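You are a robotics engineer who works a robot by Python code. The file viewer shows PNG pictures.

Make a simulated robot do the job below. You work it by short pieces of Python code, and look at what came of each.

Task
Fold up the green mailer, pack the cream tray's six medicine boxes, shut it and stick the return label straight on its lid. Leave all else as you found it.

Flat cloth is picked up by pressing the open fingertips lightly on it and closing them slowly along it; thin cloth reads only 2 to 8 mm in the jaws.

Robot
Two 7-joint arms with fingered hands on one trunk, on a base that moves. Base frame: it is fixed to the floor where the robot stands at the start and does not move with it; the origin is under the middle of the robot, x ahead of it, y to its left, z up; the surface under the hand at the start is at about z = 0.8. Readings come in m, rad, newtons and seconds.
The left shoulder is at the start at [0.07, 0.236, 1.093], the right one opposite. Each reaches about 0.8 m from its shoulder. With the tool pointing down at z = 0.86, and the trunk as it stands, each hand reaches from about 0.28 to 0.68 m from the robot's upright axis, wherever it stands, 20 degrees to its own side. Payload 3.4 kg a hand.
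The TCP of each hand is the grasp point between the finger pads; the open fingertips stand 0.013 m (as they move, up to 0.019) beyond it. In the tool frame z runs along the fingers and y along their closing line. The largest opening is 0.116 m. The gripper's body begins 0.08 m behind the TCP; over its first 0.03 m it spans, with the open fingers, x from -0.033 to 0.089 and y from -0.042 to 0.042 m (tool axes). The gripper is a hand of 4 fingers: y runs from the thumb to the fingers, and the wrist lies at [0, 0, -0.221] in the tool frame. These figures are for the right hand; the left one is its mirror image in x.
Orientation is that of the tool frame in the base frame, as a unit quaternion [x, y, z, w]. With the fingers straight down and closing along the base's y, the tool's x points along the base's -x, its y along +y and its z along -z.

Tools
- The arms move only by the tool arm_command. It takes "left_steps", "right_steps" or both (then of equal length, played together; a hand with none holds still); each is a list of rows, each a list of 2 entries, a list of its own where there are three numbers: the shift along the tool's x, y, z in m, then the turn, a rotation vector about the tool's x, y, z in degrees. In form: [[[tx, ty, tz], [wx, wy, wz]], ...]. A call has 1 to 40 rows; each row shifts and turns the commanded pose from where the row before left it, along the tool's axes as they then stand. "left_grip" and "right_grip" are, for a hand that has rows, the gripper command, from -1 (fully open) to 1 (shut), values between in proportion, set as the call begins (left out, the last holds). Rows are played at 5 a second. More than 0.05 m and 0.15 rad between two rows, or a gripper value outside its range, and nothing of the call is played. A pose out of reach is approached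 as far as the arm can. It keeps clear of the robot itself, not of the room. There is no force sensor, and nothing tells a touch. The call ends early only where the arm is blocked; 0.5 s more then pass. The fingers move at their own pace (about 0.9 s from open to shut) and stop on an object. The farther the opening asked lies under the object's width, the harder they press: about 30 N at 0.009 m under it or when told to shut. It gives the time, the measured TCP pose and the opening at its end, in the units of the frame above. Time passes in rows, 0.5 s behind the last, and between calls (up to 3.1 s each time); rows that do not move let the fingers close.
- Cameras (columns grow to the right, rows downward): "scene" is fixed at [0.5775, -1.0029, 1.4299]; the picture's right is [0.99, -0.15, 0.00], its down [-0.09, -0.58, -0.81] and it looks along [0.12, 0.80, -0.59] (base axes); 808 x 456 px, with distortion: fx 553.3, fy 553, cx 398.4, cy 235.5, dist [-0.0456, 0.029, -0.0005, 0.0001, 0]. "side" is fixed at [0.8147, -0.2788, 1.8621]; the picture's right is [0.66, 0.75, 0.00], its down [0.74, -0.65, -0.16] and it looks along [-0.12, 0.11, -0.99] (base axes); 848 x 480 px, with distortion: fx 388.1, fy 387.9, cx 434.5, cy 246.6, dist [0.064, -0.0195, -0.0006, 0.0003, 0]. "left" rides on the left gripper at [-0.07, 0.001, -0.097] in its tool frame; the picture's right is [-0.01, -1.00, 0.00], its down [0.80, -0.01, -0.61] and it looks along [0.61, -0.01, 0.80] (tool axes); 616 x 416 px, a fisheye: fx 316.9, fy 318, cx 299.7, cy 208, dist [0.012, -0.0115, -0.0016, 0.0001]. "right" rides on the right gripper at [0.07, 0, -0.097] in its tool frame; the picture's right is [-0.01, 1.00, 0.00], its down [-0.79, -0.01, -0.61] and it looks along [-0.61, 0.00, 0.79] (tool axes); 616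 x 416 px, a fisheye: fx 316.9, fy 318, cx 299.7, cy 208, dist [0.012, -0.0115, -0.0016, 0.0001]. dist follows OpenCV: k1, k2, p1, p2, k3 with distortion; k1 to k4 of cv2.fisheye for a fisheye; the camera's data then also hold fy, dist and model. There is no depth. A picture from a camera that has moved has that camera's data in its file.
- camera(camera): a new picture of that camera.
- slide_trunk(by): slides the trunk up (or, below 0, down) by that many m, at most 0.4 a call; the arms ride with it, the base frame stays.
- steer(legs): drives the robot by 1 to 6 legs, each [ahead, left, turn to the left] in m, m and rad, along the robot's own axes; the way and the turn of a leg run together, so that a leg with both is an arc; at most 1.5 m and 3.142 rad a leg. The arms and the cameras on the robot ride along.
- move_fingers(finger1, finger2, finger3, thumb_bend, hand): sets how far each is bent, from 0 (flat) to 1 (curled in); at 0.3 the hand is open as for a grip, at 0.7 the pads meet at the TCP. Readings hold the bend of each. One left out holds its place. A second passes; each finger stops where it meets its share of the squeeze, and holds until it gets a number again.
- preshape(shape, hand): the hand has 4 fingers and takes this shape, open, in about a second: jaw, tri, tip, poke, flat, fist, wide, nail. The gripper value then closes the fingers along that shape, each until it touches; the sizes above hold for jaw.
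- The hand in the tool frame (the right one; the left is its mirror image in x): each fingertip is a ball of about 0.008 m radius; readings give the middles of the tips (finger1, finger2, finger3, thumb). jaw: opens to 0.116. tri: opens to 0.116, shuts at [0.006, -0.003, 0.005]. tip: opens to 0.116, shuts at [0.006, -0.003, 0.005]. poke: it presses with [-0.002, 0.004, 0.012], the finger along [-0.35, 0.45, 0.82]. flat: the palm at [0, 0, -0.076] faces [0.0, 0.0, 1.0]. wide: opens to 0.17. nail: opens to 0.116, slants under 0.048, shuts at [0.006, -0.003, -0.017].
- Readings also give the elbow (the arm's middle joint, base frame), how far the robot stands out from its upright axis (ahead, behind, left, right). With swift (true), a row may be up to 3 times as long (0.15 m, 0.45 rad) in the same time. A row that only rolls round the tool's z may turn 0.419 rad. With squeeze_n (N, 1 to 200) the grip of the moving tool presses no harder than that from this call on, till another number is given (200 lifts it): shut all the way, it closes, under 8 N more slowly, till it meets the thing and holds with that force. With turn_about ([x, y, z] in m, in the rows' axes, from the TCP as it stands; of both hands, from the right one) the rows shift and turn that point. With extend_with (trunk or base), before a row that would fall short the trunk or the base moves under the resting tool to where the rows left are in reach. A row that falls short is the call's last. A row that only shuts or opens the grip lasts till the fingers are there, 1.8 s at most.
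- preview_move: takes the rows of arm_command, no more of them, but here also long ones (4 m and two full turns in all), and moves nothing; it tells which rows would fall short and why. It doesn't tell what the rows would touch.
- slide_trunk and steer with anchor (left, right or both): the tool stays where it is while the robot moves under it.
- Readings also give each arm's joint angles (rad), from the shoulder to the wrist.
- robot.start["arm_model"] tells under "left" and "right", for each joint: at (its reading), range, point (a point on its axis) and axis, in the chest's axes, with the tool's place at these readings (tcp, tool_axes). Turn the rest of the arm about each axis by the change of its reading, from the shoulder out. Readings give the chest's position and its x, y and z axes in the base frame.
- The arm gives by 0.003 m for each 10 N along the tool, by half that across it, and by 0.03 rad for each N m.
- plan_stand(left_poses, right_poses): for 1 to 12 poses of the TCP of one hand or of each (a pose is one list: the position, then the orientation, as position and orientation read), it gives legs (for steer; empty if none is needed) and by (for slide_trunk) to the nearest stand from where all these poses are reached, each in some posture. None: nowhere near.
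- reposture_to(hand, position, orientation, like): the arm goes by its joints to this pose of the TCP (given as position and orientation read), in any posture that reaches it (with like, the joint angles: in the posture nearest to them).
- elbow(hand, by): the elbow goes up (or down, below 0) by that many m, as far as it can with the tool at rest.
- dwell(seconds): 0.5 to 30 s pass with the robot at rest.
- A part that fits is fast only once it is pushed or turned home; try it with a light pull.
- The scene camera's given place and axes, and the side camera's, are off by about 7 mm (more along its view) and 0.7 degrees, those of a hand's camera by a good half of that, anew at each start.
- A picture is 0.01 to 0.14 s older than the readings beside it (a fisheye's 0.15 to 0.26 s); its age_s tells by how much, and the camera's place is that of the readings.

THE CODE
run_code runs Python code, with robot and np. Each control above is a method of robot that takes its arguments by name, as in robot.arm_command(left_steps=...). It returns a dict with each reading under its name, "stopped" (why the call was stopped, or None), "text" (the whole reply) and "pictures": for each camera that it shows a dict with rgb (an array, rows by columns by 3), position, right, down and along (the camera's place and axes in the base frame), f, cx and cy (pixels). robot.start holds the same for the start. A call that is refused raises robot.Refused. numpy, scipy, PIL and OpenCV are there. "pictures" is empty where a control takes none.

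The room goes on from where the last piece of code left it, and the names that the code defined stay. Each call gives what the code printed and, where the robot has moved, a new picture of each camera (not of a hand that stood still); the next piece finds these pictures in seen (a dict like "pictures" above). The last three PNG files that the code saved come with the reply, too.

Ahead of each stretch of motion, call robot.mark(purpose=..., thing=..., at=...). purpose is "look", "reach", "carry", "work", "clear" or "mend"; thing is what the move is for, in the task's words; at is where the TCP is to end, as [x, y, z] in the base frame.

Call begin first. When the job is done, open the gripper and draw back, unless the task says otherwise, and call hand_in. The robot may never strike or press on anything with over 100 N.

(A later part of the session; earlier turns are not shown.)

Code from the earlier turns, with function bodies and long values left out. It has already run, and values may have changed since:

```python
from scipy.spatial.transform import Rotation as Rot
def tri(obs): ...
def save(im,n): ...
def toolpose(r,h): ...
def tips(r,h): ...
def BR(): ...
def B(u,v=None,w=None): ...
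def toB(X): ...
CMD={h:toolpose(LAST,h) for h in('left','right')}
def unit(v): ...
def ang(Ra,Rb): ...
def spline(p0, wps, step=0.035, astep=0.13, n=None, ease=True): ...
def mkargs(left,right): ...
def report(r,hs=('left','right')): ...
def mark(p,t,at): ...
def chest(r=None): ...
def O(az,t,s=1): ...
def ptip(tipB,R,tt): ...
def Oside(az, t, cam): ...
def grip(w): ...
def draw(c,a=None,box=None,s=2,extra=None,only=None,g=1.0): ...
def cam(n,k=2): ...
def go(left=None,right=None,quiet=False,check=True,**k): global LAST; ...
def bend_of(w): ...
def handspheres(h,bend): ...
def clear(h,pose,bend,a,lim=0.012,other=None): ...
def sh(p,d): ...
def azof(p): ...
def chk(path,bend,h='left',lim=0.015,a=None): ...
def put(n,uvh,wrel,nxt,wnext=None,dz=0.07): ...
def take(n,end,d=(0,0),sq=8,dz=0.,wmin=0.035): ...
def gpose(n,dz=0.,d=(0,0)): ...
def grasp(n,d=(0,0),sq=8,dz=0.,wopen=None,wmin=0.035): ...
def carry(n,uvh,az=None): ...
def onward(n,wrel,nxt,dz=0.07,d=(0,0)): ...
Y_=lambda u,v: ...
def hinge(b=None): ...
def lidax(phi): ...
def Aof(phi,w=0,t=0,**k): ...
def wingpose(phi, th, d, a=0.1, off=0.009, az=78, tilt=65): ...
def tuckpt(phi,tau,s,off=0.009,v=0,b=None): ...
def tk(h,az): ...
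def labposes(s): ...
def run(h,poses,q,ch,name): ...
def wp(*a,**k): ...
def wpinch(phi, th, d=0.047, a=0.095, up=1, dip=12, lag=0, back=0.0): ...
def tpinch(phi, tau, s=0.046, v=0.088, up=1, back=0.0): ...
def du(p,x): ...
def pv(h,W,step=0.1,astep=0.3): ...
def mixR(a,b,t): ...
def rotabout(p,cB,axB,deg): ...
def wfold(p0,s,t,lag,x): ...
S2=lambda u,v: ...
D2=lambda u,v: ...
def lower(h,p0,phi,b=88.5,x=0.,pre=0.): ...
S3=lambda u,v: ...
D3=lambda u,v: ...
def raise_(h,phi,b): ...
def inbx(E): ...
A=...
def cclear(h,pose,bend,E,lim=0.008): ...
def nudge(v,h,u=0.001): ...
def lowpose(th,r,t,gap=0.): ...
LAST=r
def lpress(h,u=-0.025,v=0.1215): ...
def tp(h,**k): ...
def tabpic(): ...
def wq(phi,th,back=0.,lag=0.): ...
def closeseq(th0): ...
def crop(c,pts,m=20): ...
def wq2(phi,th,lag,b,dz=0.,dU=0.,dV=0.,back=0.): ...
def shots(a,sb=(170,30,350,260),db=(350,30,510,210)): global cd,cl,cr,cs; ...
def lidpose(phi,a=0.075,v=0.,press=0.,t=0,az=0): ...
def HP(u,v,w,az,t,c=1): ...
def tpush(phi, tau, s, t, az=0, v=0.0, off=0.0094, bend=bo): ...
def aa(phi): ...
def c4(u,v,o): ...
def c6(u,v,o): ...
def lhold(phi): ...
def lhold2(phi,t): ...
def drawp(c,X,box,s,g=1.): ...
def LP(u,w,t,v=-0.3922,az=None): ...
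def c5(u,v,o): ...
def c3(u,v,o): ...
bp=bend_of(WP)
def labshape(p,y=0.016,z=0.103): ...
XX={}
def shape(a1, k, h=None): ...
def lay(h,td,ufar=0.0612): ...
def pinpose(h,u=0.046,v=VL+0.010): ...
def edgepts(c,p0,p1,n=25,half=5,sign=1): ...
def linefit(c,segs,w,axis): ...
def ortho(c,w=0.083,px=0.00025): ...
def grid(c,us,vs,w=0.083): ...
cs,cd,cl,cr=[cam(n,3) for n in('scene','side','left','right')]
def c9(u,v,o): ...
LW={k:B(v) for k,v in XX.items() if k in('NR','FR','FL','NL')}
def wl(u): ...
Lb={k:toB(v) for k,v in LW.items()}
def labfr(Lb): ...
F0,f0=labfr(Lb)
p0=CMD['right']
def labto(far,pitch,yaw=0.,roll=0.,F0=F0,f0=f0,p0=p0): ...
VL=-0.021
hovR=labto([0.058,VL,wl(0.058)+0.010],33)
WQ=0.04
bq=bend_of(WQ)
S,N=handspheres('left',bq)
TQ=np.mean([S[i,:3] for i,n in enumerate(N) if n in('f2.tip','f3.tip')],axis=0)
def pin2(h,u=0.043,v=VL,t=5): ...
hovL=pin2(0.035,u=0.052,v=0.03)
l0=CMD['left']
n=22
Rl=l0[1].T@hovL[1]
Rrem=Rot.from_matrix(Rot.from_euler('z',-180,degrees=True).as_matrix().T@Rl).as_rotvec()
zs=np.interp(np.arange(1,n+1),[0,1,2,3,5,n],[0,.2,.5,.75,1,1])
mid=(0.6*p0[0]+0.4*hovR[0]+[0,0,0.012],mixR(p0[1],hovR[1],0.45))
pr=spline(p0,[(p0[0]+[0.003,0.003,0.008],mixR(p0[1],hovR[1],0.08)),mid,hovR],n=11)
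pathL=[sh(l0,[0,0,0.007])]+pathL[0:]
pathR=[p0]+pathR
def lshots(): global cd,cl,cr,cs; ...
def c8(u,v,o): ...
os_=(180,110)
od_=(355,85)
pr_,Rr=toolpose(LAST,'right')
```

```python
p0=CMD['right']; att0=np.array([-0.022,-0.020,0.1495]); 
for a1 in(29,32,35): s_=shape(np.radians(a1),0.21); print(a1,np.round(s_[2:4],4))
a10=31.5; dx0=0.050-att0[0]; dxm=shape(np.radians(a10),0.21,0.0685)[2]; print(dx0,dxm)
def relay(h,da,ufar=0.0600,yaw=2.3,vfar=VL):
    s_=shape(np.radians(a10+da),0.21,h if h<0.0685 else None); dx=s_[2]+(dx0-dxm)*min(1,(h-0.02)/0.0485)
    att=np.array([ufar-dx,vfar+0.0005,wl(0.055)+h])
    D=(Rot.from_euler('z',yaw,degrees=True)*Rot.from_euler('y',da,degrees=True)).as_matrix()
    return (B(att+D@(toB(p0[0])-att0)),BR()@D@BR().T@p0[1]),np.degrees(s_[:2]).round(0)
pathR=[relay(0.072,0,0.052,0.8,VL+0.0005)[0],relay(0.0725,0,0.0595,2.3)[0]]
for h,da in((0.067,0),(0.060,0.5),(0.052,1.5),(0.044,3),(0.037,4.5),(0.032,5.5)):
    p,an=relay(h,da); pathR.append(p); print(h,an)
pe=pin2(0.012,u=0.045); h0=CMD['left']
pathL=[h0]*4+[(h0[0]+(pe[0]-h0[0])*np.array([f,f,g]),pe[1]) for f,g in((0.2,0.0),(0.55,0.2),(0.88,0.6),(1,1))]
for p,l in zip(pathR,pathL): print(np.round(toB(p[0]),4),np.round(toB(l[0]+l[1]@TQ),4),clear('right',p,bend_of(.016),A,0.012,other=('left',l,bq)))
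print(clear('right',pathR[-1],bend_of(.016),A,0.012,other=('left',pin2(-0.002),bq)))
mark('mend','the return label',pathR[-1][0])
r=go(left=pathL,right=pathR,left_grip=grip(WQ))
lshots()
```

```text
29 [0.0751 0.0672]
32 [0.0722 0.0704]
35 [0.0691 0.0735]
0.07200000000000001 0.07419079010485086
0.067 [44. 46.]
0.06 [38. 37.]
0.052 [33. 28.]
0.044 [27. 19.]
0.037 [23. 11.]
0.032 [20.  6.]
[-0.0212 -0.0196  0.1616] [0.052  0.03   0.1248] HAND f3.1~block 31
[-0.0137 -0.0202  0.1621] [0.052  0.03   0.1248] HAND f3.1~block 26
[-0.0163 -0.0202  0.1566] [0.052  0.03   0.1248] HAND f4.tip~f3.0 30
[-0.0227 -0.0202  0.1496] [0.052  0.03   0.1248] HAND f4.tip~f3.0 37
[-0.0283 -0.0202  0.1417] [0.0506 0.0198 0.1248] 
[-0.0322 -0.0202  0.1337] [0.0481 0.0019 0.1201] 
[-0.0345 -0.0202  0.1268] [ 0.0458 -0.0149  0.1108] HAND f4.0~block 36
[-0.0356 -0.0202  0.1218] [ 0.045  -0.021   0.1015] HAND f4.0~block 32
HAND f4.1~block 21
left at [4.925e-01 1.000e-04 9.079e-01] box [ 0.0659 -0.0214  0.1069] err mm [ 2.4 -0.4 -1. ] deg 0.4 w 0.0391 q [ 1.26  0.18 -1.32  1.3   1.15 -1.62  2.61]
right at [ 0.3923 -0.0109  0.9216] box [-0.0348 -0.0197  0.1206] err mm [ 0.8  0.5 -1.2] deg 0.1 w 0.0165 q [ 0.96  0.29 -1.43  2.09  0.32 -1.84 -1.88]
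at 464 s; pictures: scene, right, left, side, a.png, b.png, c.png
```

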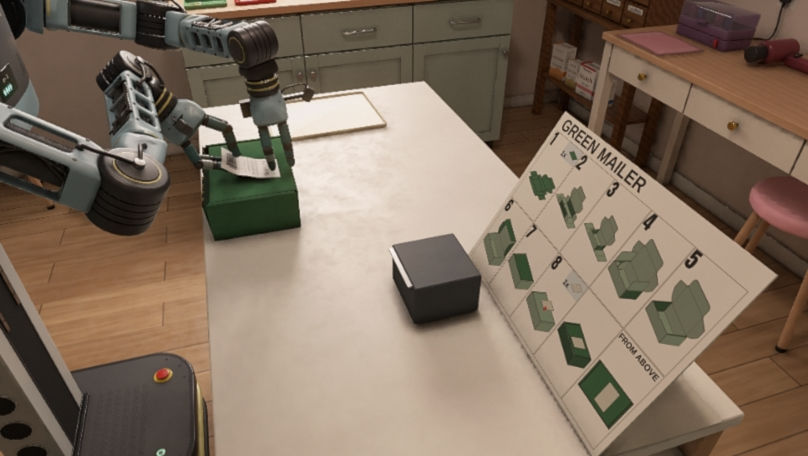

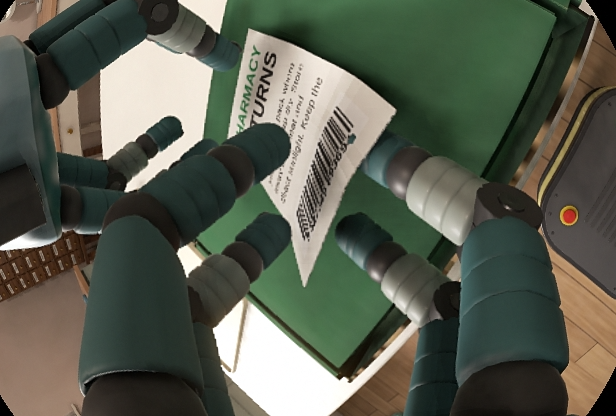

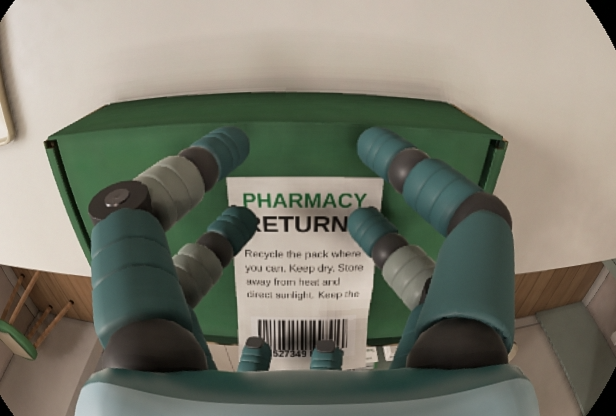

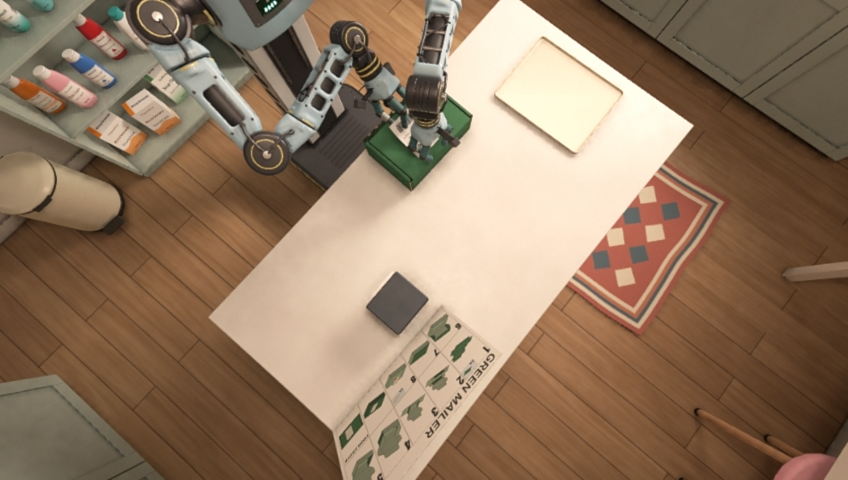

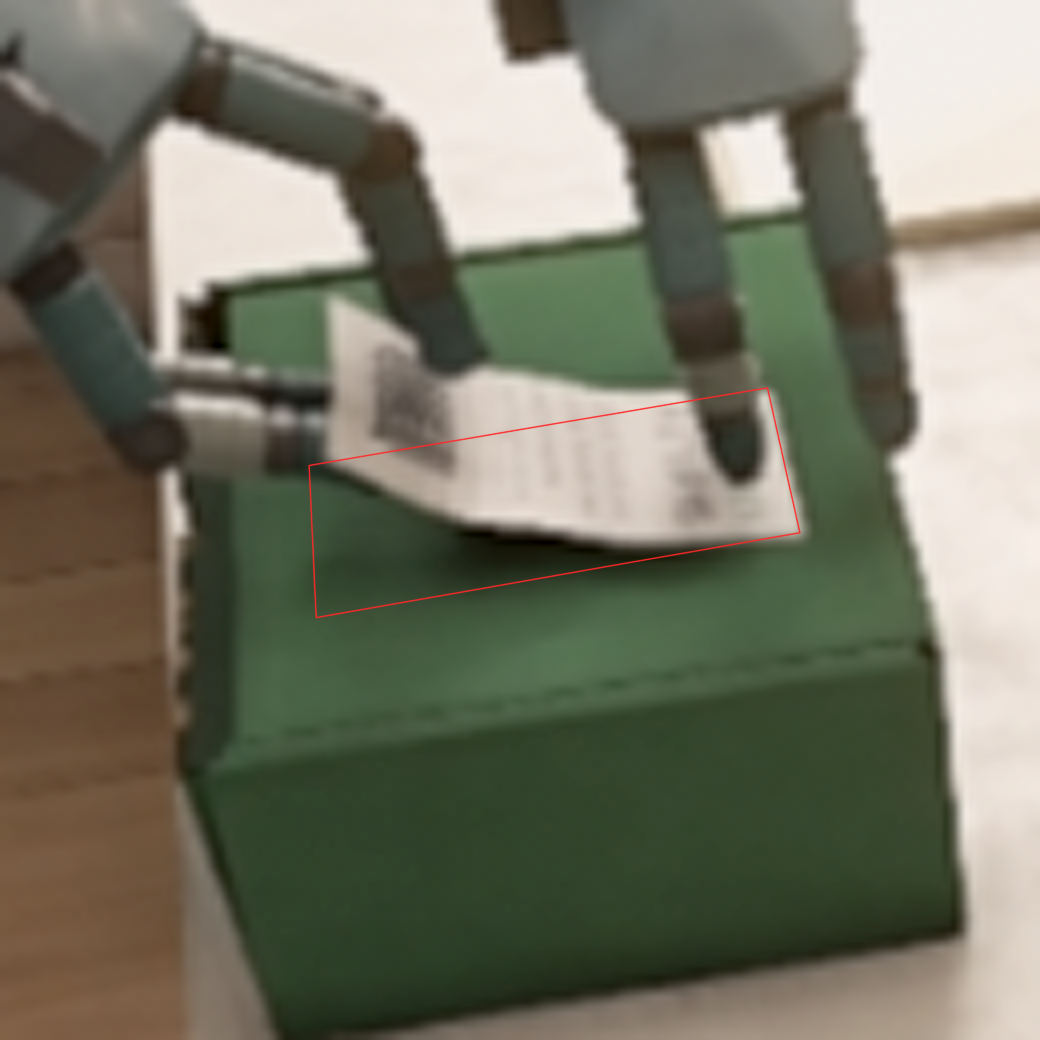

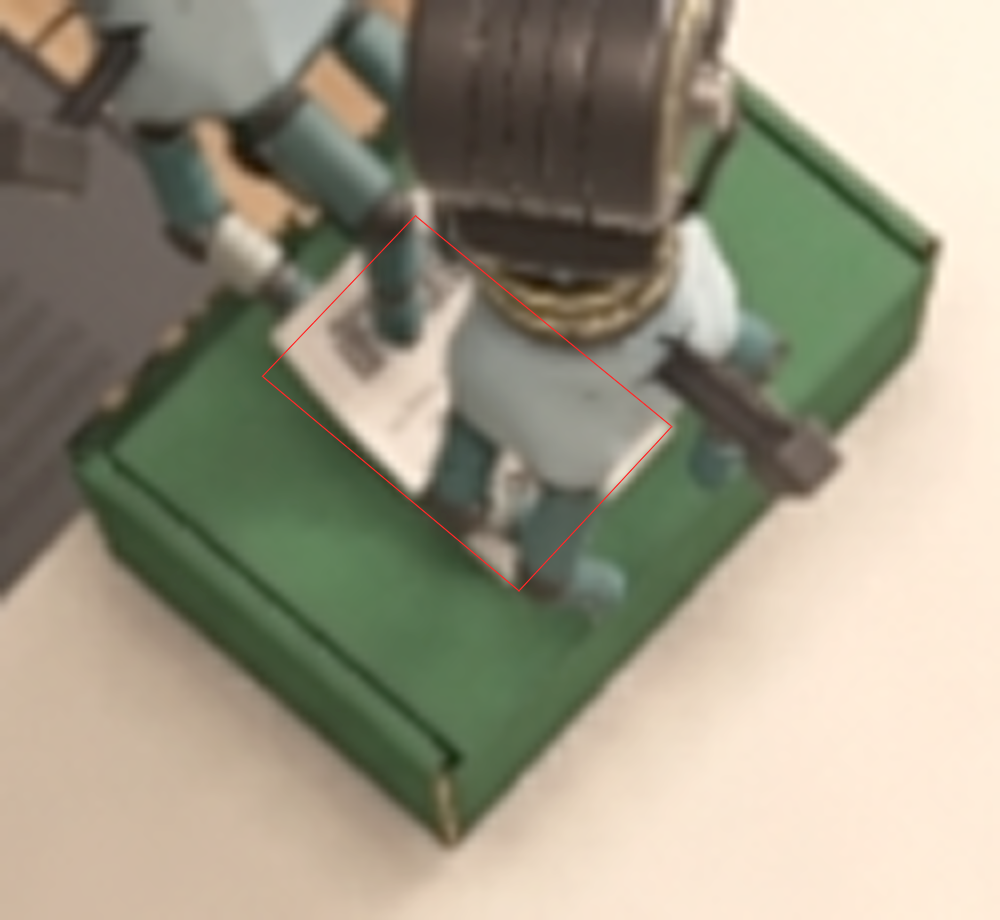

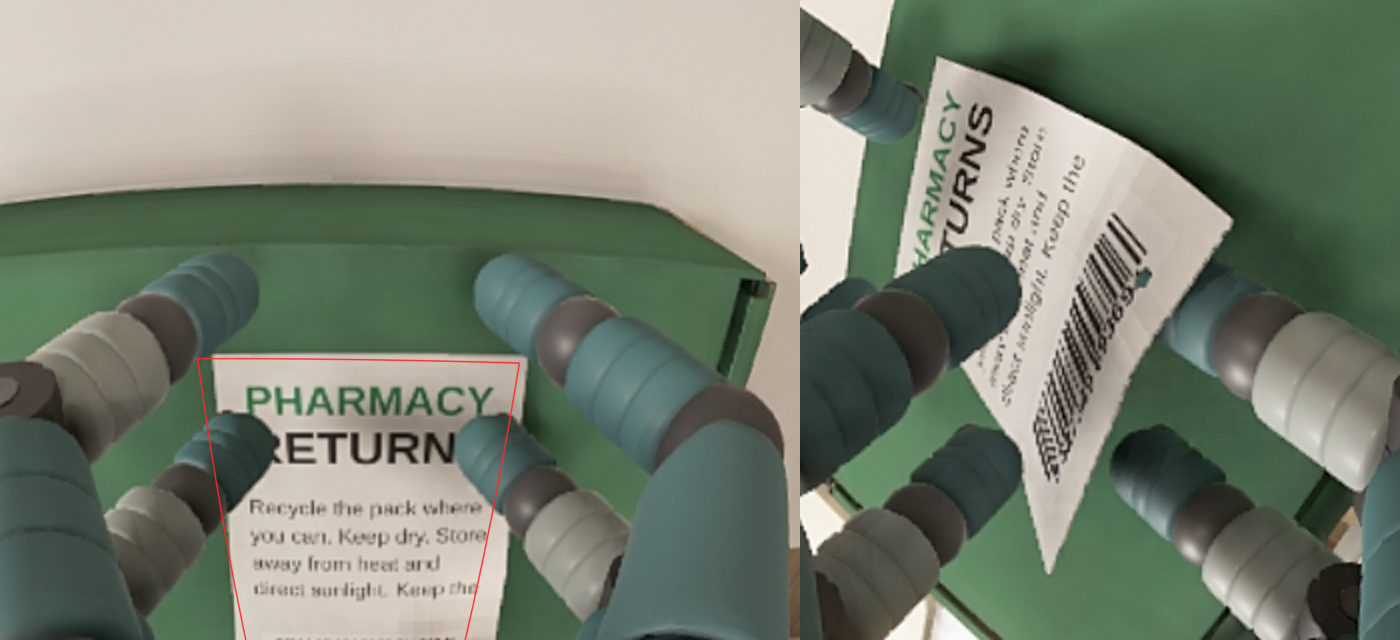

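```python
def labcheck():
    print('L far',linefit(cl,[((232,177),(378,178))],0.0825,'v'),'L hinge',linefit(cl,[((90,135),(190,125.5)),((255,122.5),(350,123)),((410,126),(480,135))],0.083,'v'))
    print('L left side',linefit(cl,[((227,181),(228.5,203))],0.0825,'u'),'L right side',linefit(cl,[((383,182),(382,204))],0.0825,'u'))
    print('lid L gap',linefit(cl,[((60,155),(85,225))],0.082,'u'),'lid R gap',linefit(cl,[((489,152),(481,183))],0.082,'u'))
labcheck()
print('scene far',linefit(cs,[(c8(775,410,os_),c8(803,530,os_))],0.083,'v'))
print(np.round(toB(tips(LAST,'left')),4))
save(grid(cl,[0.061,0.087,-0.075],[0.0145,-0.0615]),'a.png')
```

```text
L far (0.8, 0.0609, 0.03) L hinge (0.03, 0.0874, 0.17)
L left side (-1.41, 0.0138, 0.1) L right side (1.91, -0.0616, 0.11)
lid L gap (-0.08, 0.1108, 0.08) lid R gap (9.47, -0.1189, 1.61)
scene far (4.44, 0.0599, 1.1)
[[ 0.0852  0.0066  0.1032]
 [ 0.0478  0.0056  0.1005]
 [ 0.0479 -0.0489  0.1006]
 [ 0.0859 -0.0497  0.1031]]
at 464 s; pictures: a.png
```

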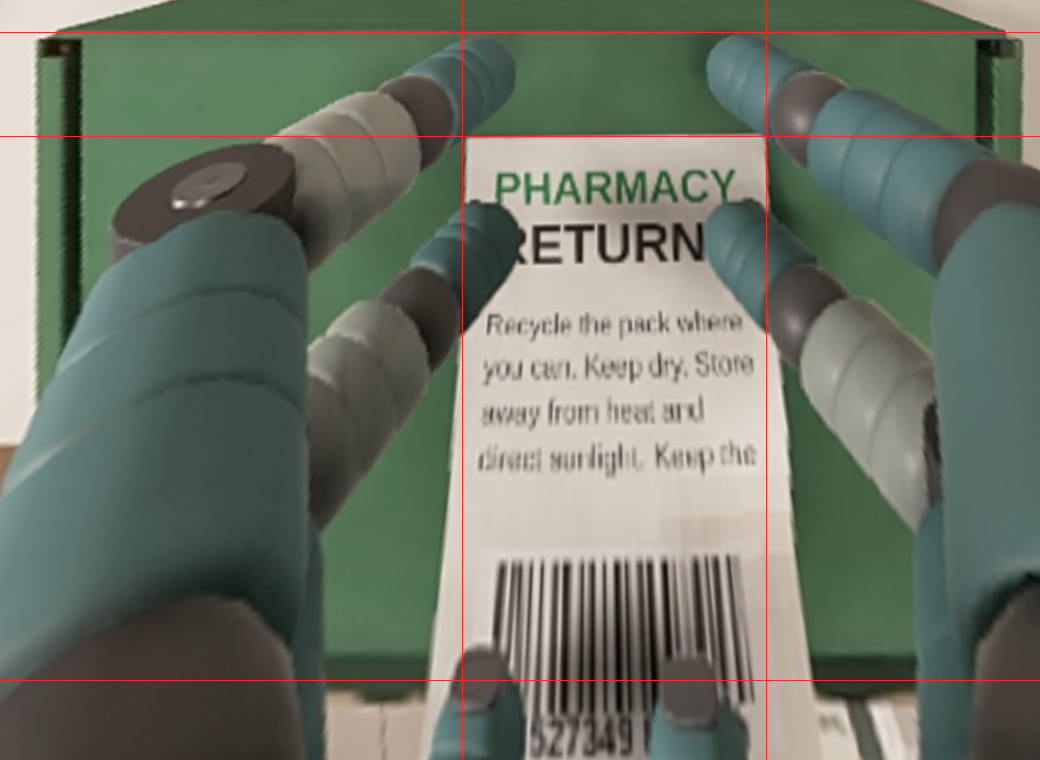

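```python
VP=-0.0228
pathL=[pin2(0.007,u=0.0435,v=VP,t=8),pin2(0.002,u=0.043,v=VP,t=10),pin2(-0.0015,u=0.043,v=VP,t=10),pin2(-0.004,u=0.043,v=VP,t=10),pin2(-0.0052,u=0.043,v=VP,t=10)]
for l in pathL: print(clear('right',CMD['right'],bend_of(.016),A,0.0,other=('left',l,bq)))
mark('work','the return label',pathL[-1][0])
r=go(left=pathL,squeeze_n=200)
print(np.round(toB(tips(r,'left')),4),r['left_fingertips'])
lshots(); labcheck()
```

```text
HAND f4.0~block 21
HAND f4.0~block 13
HAND f4.0~block 11
HAND f4.0~block 9
HAND f4.0~block 8
left at [ 0.4881 -0.003   0.8968] box [ 0.0612 -0.0239  0.0958] err mm [ 0.3 -1.1  3.6] deg 0.2 w 0.0392 q [ 1.23  0.22 -1.36  1.41  1.06 -1.57  2.68]
[[ 0.0807  0.0041  0.0938]
 [ 0.0437  0.0041  0.0889]
 [ 0.0435 -0.0517  0.0891]
 [ 0.0814 -0.0522  0.0939]] [[-0.019, 0.028, 0.0053], [0.0183, 0.0281, 0.0037], [0.0187, -0.0277, 0.0035], [-0.0195, -0.0283, 0.0054]]
L far (0.6, 0.0646, 0.84) L hinge (0.03, 0.0861, 0.21)
L left side (4.65, 0.0072, 1.23) L right side (-0.45, -0.0612, 0.25)
lid L gap (14.64, 0.0952, 2.22) lid R gap (-1.78, -0.1143, 0.03)
at 465 s; pictures: scene, left, side, a.png, b.png, c.png
```

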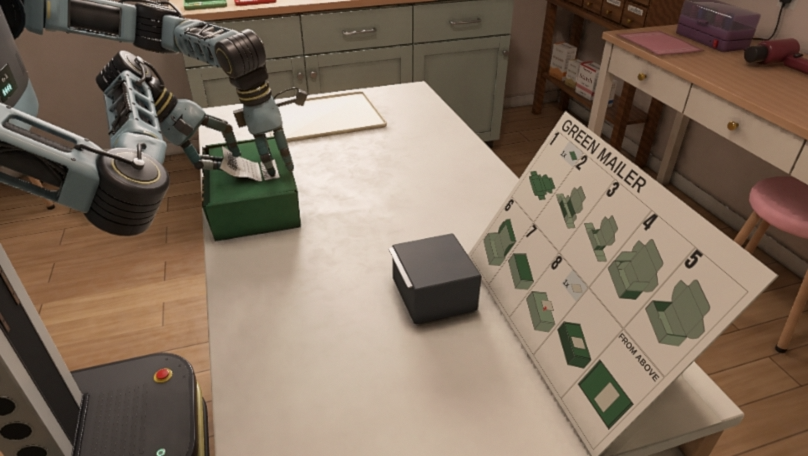

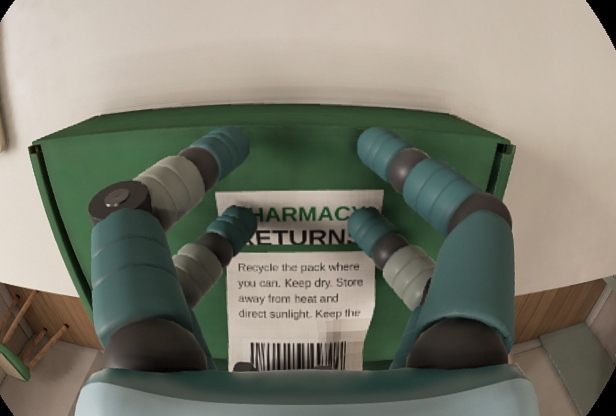

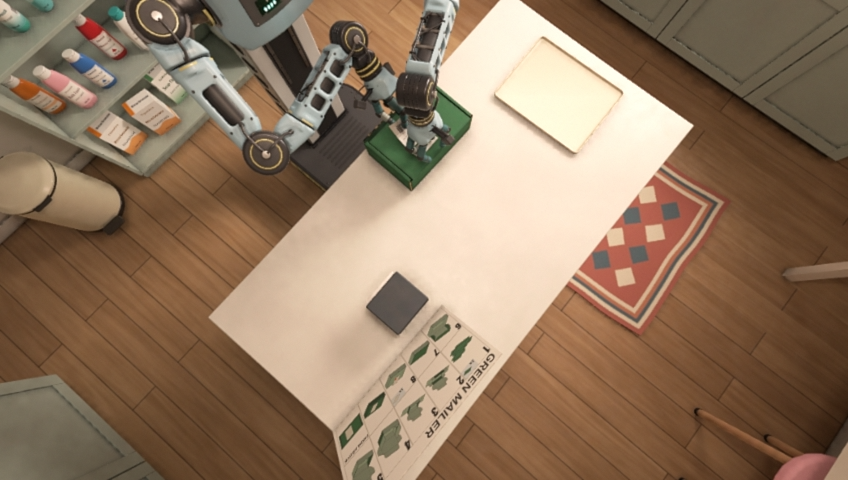

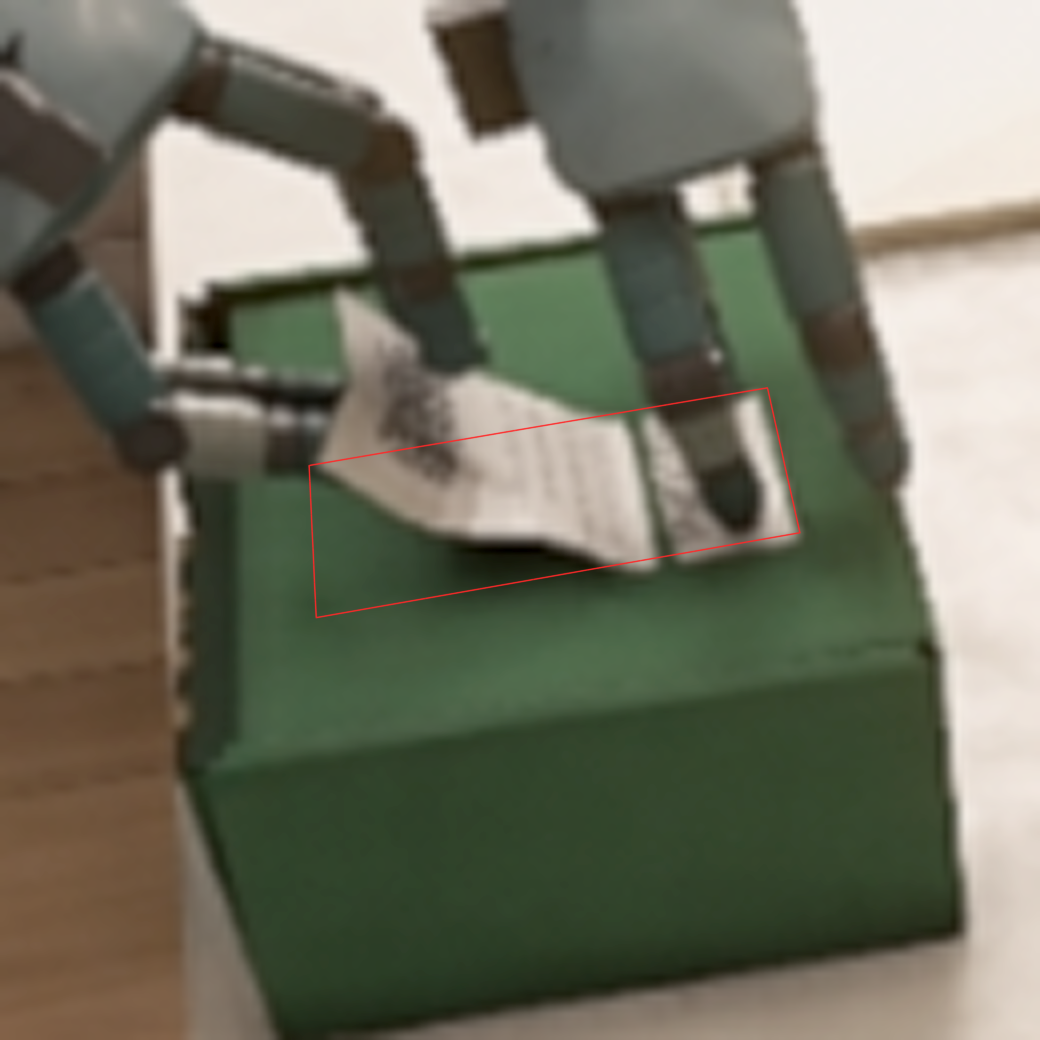

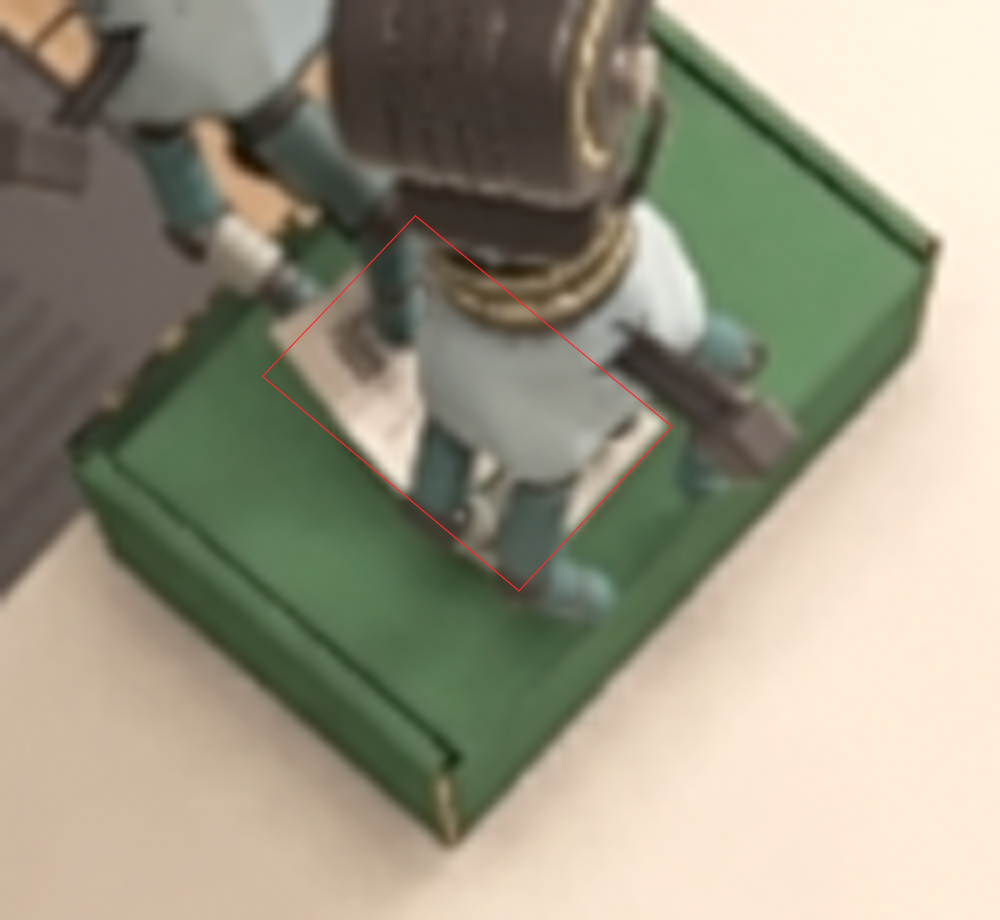

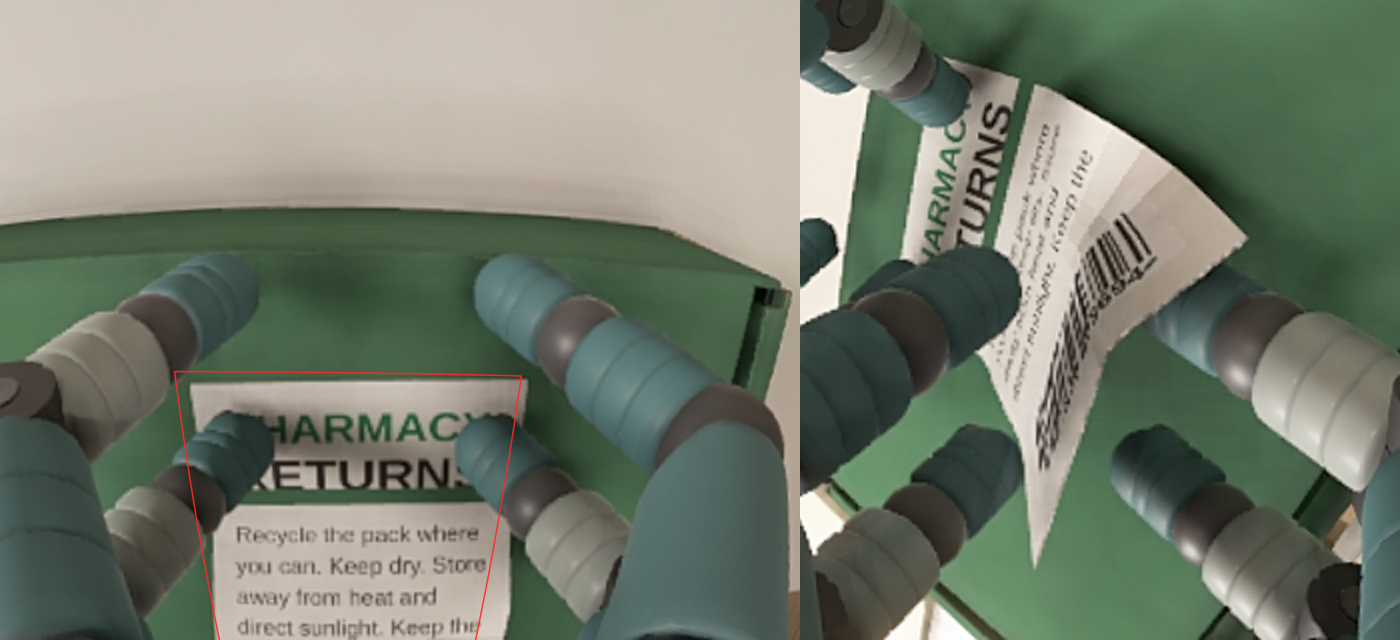

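```python
p0=CMD['right']
pathR=[sh(p0,d) for d in([-0.002,0,-0.0015],[-0.005,0,-0.003],[-0.008,0,-0.0038],[-0.011,0,-0.004],[-0.014,0,-0.004])]
for p in pathR: print(clear('right',p,bend_of(.016),A,0.012))
mark('clear','the return label',pathR[-1][0])
r=go(right=pathR); report(r,['left'])
print(r['right_fingertips'])
lshots()
```

```text
right at [ 0.3787 -0.0142  0.9201] box [-0.0488 -0.0212  0.1191] err mm [ 0.9 -1.1  1.3] deg 0.1 w 0.016 q [ 0.95  0.28 -1.46  2.12  0.3  -1.87 -1.85]
left at [ 0.488  -0.0031  0.8971] box [ 0.0611 -0.024   0.0961] err mm [ 0.2 -1.2  3.9] deg 0.3 w 0.0391 q [ 1.23  0.22 -1.35  1.4   1.06 -1.57  2.68]
[[0.0187, 0.016, 0.0049], [-0.0184, 0.0155, 0.004], [-0.0188, -0.016, 0.0045], [0.0186, -0.016, 0.0053]]
at 467 s; pictures: scene, right, side, a.png, b.png, c.png
```

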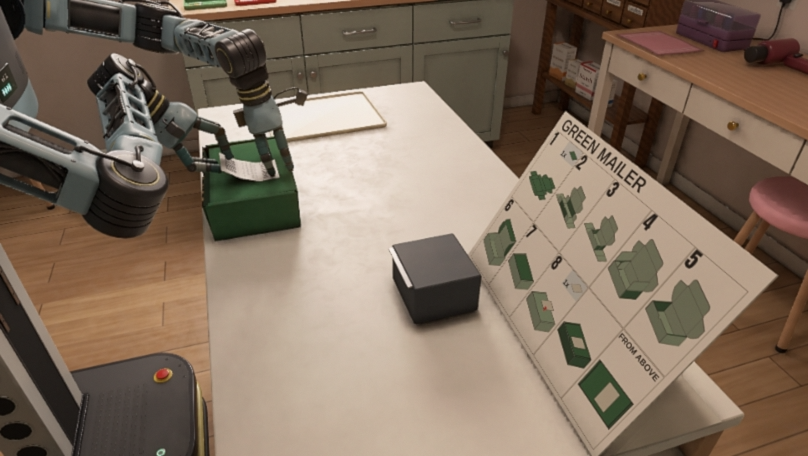

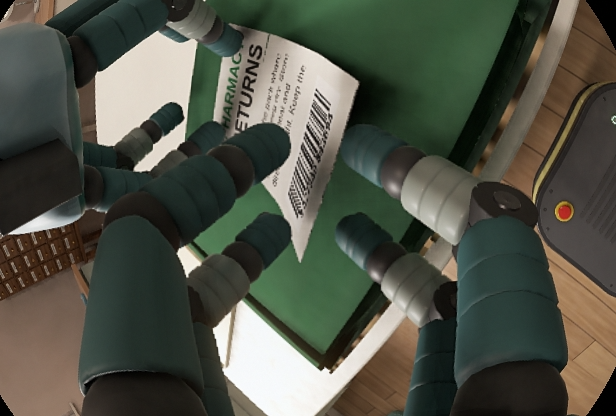

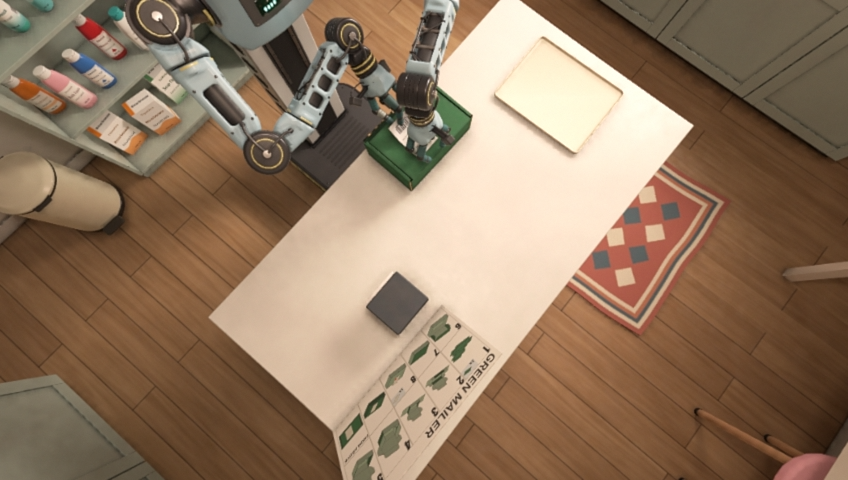

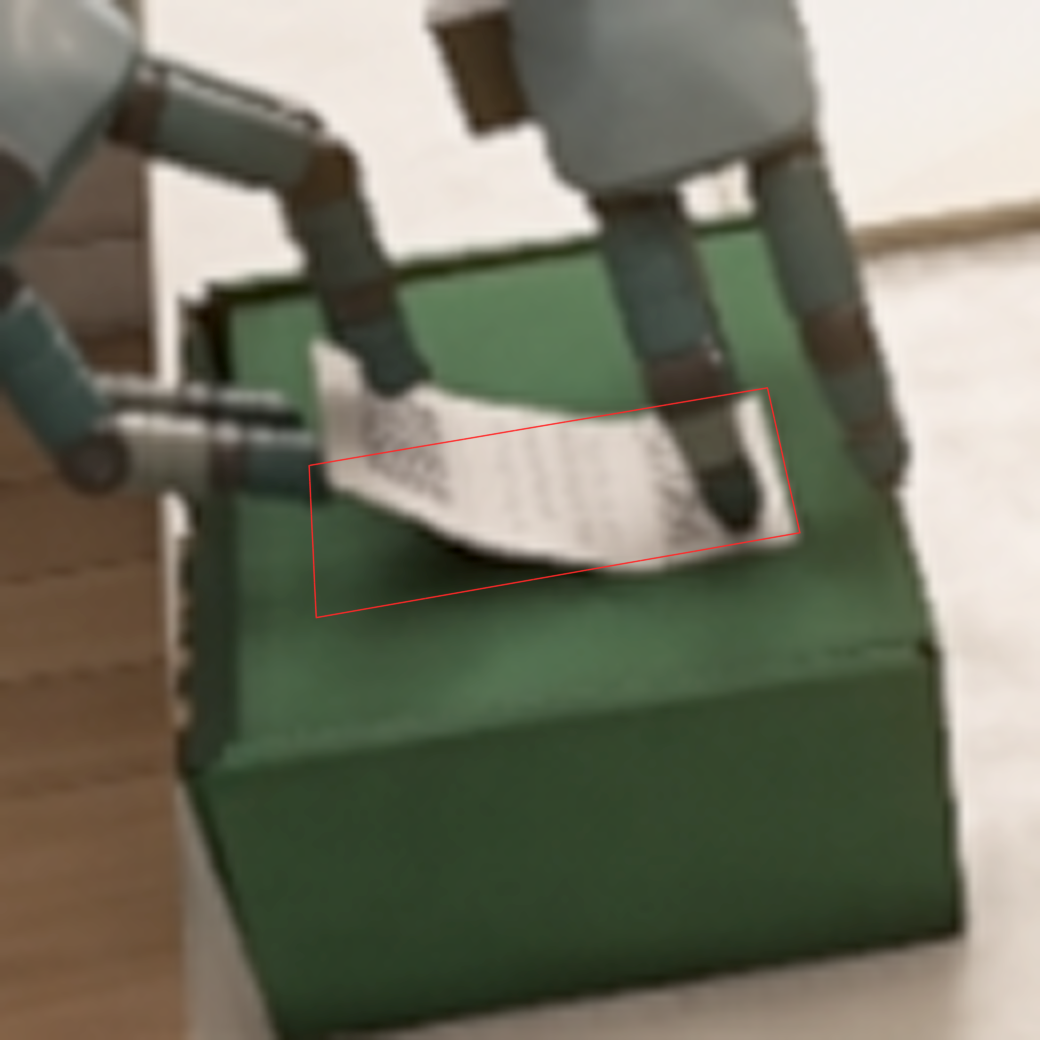

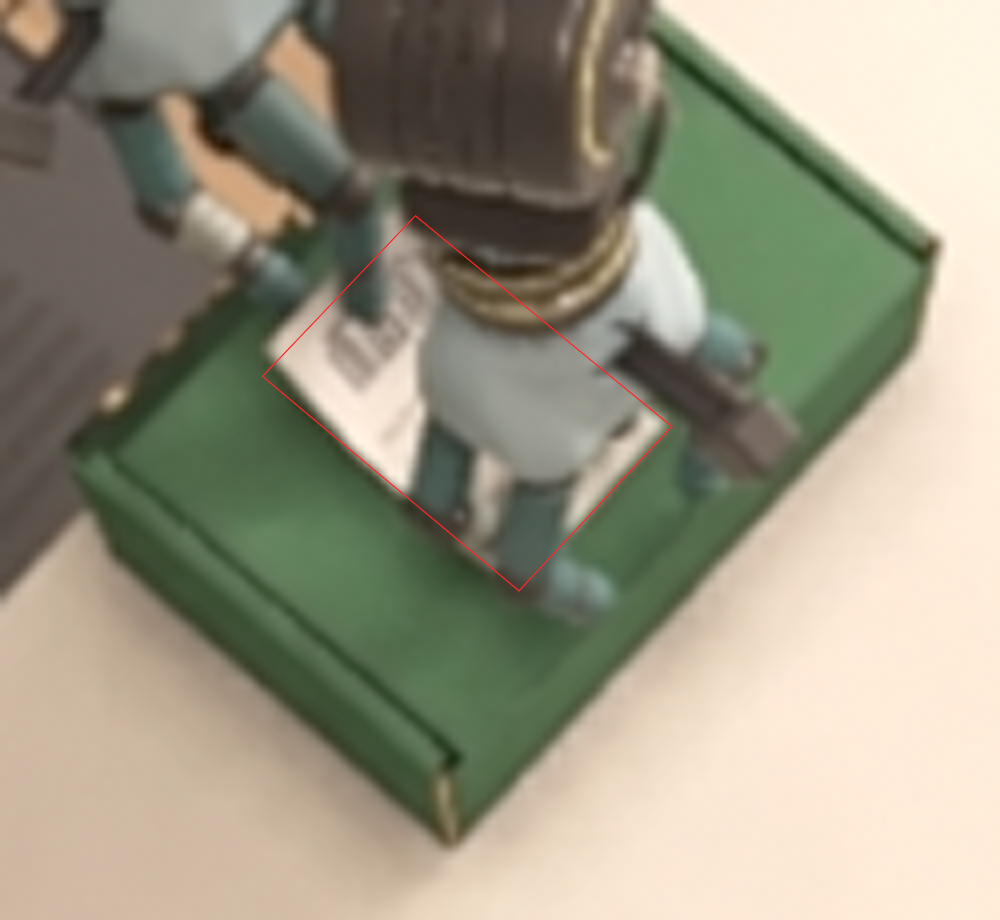

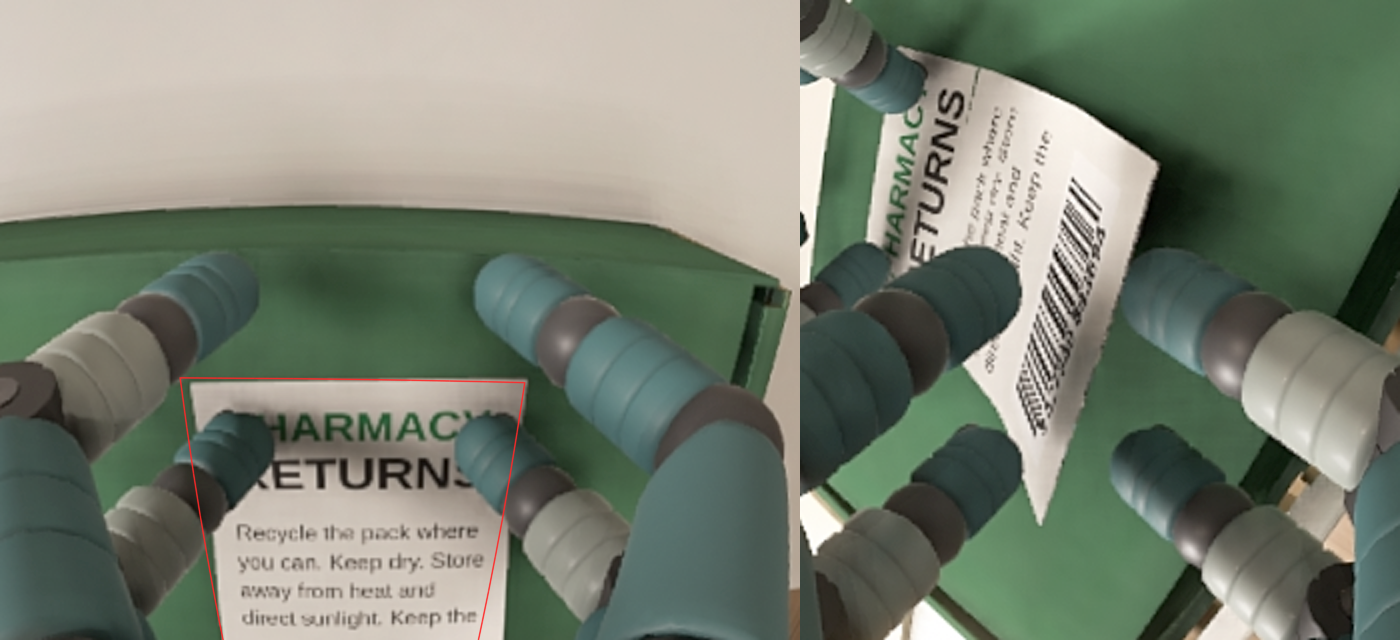

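```python
p0=CMD['right']; Rend=O(10,66,-1)
W=[sh(p0,[-0.018,0,0.001]),sh(p0,[-0.036,-0.012,0.004]),(B(-0.088,-0.10,0.135),mixR(p0[1],Rend,0.45)),(B(-0.055,-0.20,0.15),mixR(p0[1],Rend,0.85)),(B(-0.025,-0.26,0.155),Rend)]
pathR=spline(p0,W,step=0.03)
chk(pathR,bend_of(.016),'right',0.012)
run('right',[p0]+W,np.array(LAST['right_joint angles']),chest(),'away')
print(robot.preview_move(**mkargs(None,pathR))['text'].split('fingertips')[0])
```

```text
rows 11 forearm clearance 0.175
    away right err 49 min margin j4 0.00 q4 2.12-2.51 [ 1.04  1.52 -1.8   2.51 -0.48 -0.88 -1.36] elbowE [ 0.06 -0.59] 1.16
right hand would fall short: row 5, 6, 7, 8, 9, 10, 11 (row 5: joint 4 at its end (1 is at the shoulder); short by 0.029 m and 0.07 rad; the last pose is in reach with the trunk moved by 0.05 m; with extend_with the robot looks for a place from which the rows are in reach)
right
at 467 s; pictures: scene, side
```

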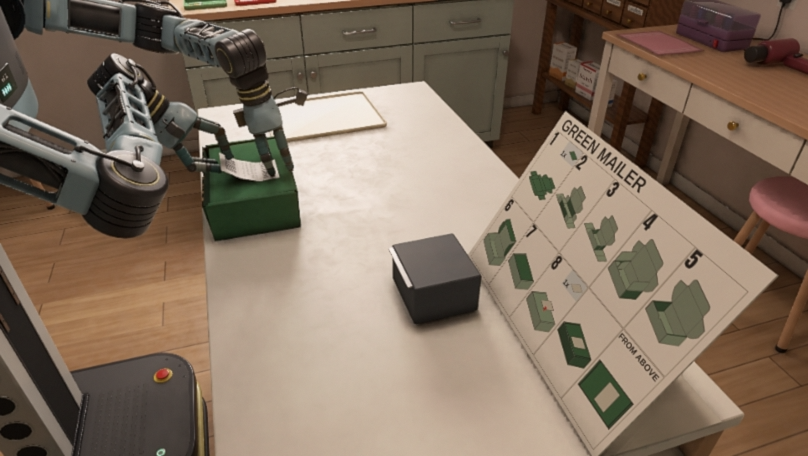

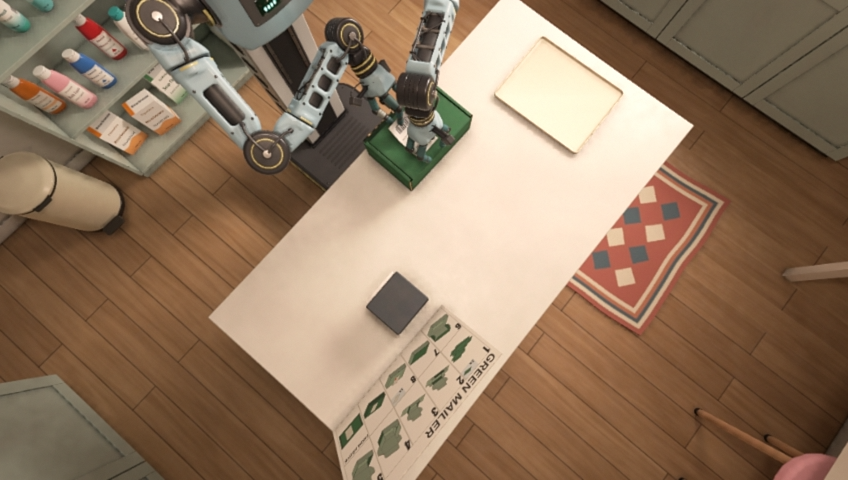

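```python
Rend=O(0,42,-1)
W=[sh(p0,[-0.016,0,0.001]),sh(p0,[-0.026,-0.012,0.003]),(B(-0.066,-0.085,0.127),mixR(p0[1],Rend,0.3)),(B(-0.025,-0.165,0.134),mixR(p0[1],Rend,0.7)),(B(0.025,-0.235,0.145),Rend)]
pathR=spline(p0,W,step=0.028)
chk(pathR,bend_of(.016),'right',0.012)
for p in pathR: print(np.round(toB(p[0]),3),clear('right',p,bend_of(.016),A,0.0,other=('left',CMD['left'],bq)))
run('right',[p0]+W,np.array(LAST['right_joint angles']),chest(),'away')
mark('clear','the return label',pathR[-1][0])
r=go(right=pathR); report(r,['left'])
lshots()
```

```text
rows 11 forearm clearance 0.174
[-0.065 -0.02   0.119] HAND f4.1~block 33
[-0.076 -0.042  0.122] 
[-0.071 -0.069  0.125] 
[-0.063 -0.095  0.128] 
[-0.052 -0.12   0.13 ] 
[-0.038 -0.144  0.132] 
[-0.024 -0.167  0.134] 
[-0.009 -0.19   0.137] 
[ 0.007 -0.212  0.141] 
[ 0.019 -0.228  0.144] 
[ 0.025 -0.235  0.145] 
    away right err 0 min margin j4 0.08 q4 2.12-2.44 [ 1.53  1.15 -1.83  2.36  0.6  -1.21 -1.67] elbowE [ 0.17 -0.55] 1.18
right at [ 0.4783 -0.216   0.9449] box [ 0.0245 -0.234   0.1439] err mm [-0.5  1.  -1.1] deg 0.4 w 0.016 q [ 0.87  1.13 -1.16  2.37  0.52 -1.35 -1.88]
left at [ 0.4886 -0.0017  0.898 ] box [ 0.0618 -0.0227  0.097 ] err mm [1.  0.1 4.8] deg 0.2 w 0.0395 q [ 1.23  0.22 -1.35  1.4   1.06 -1.57  2.68]
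at 470 s; pictures: scene, right, side, a.png, b.png, c.png
```

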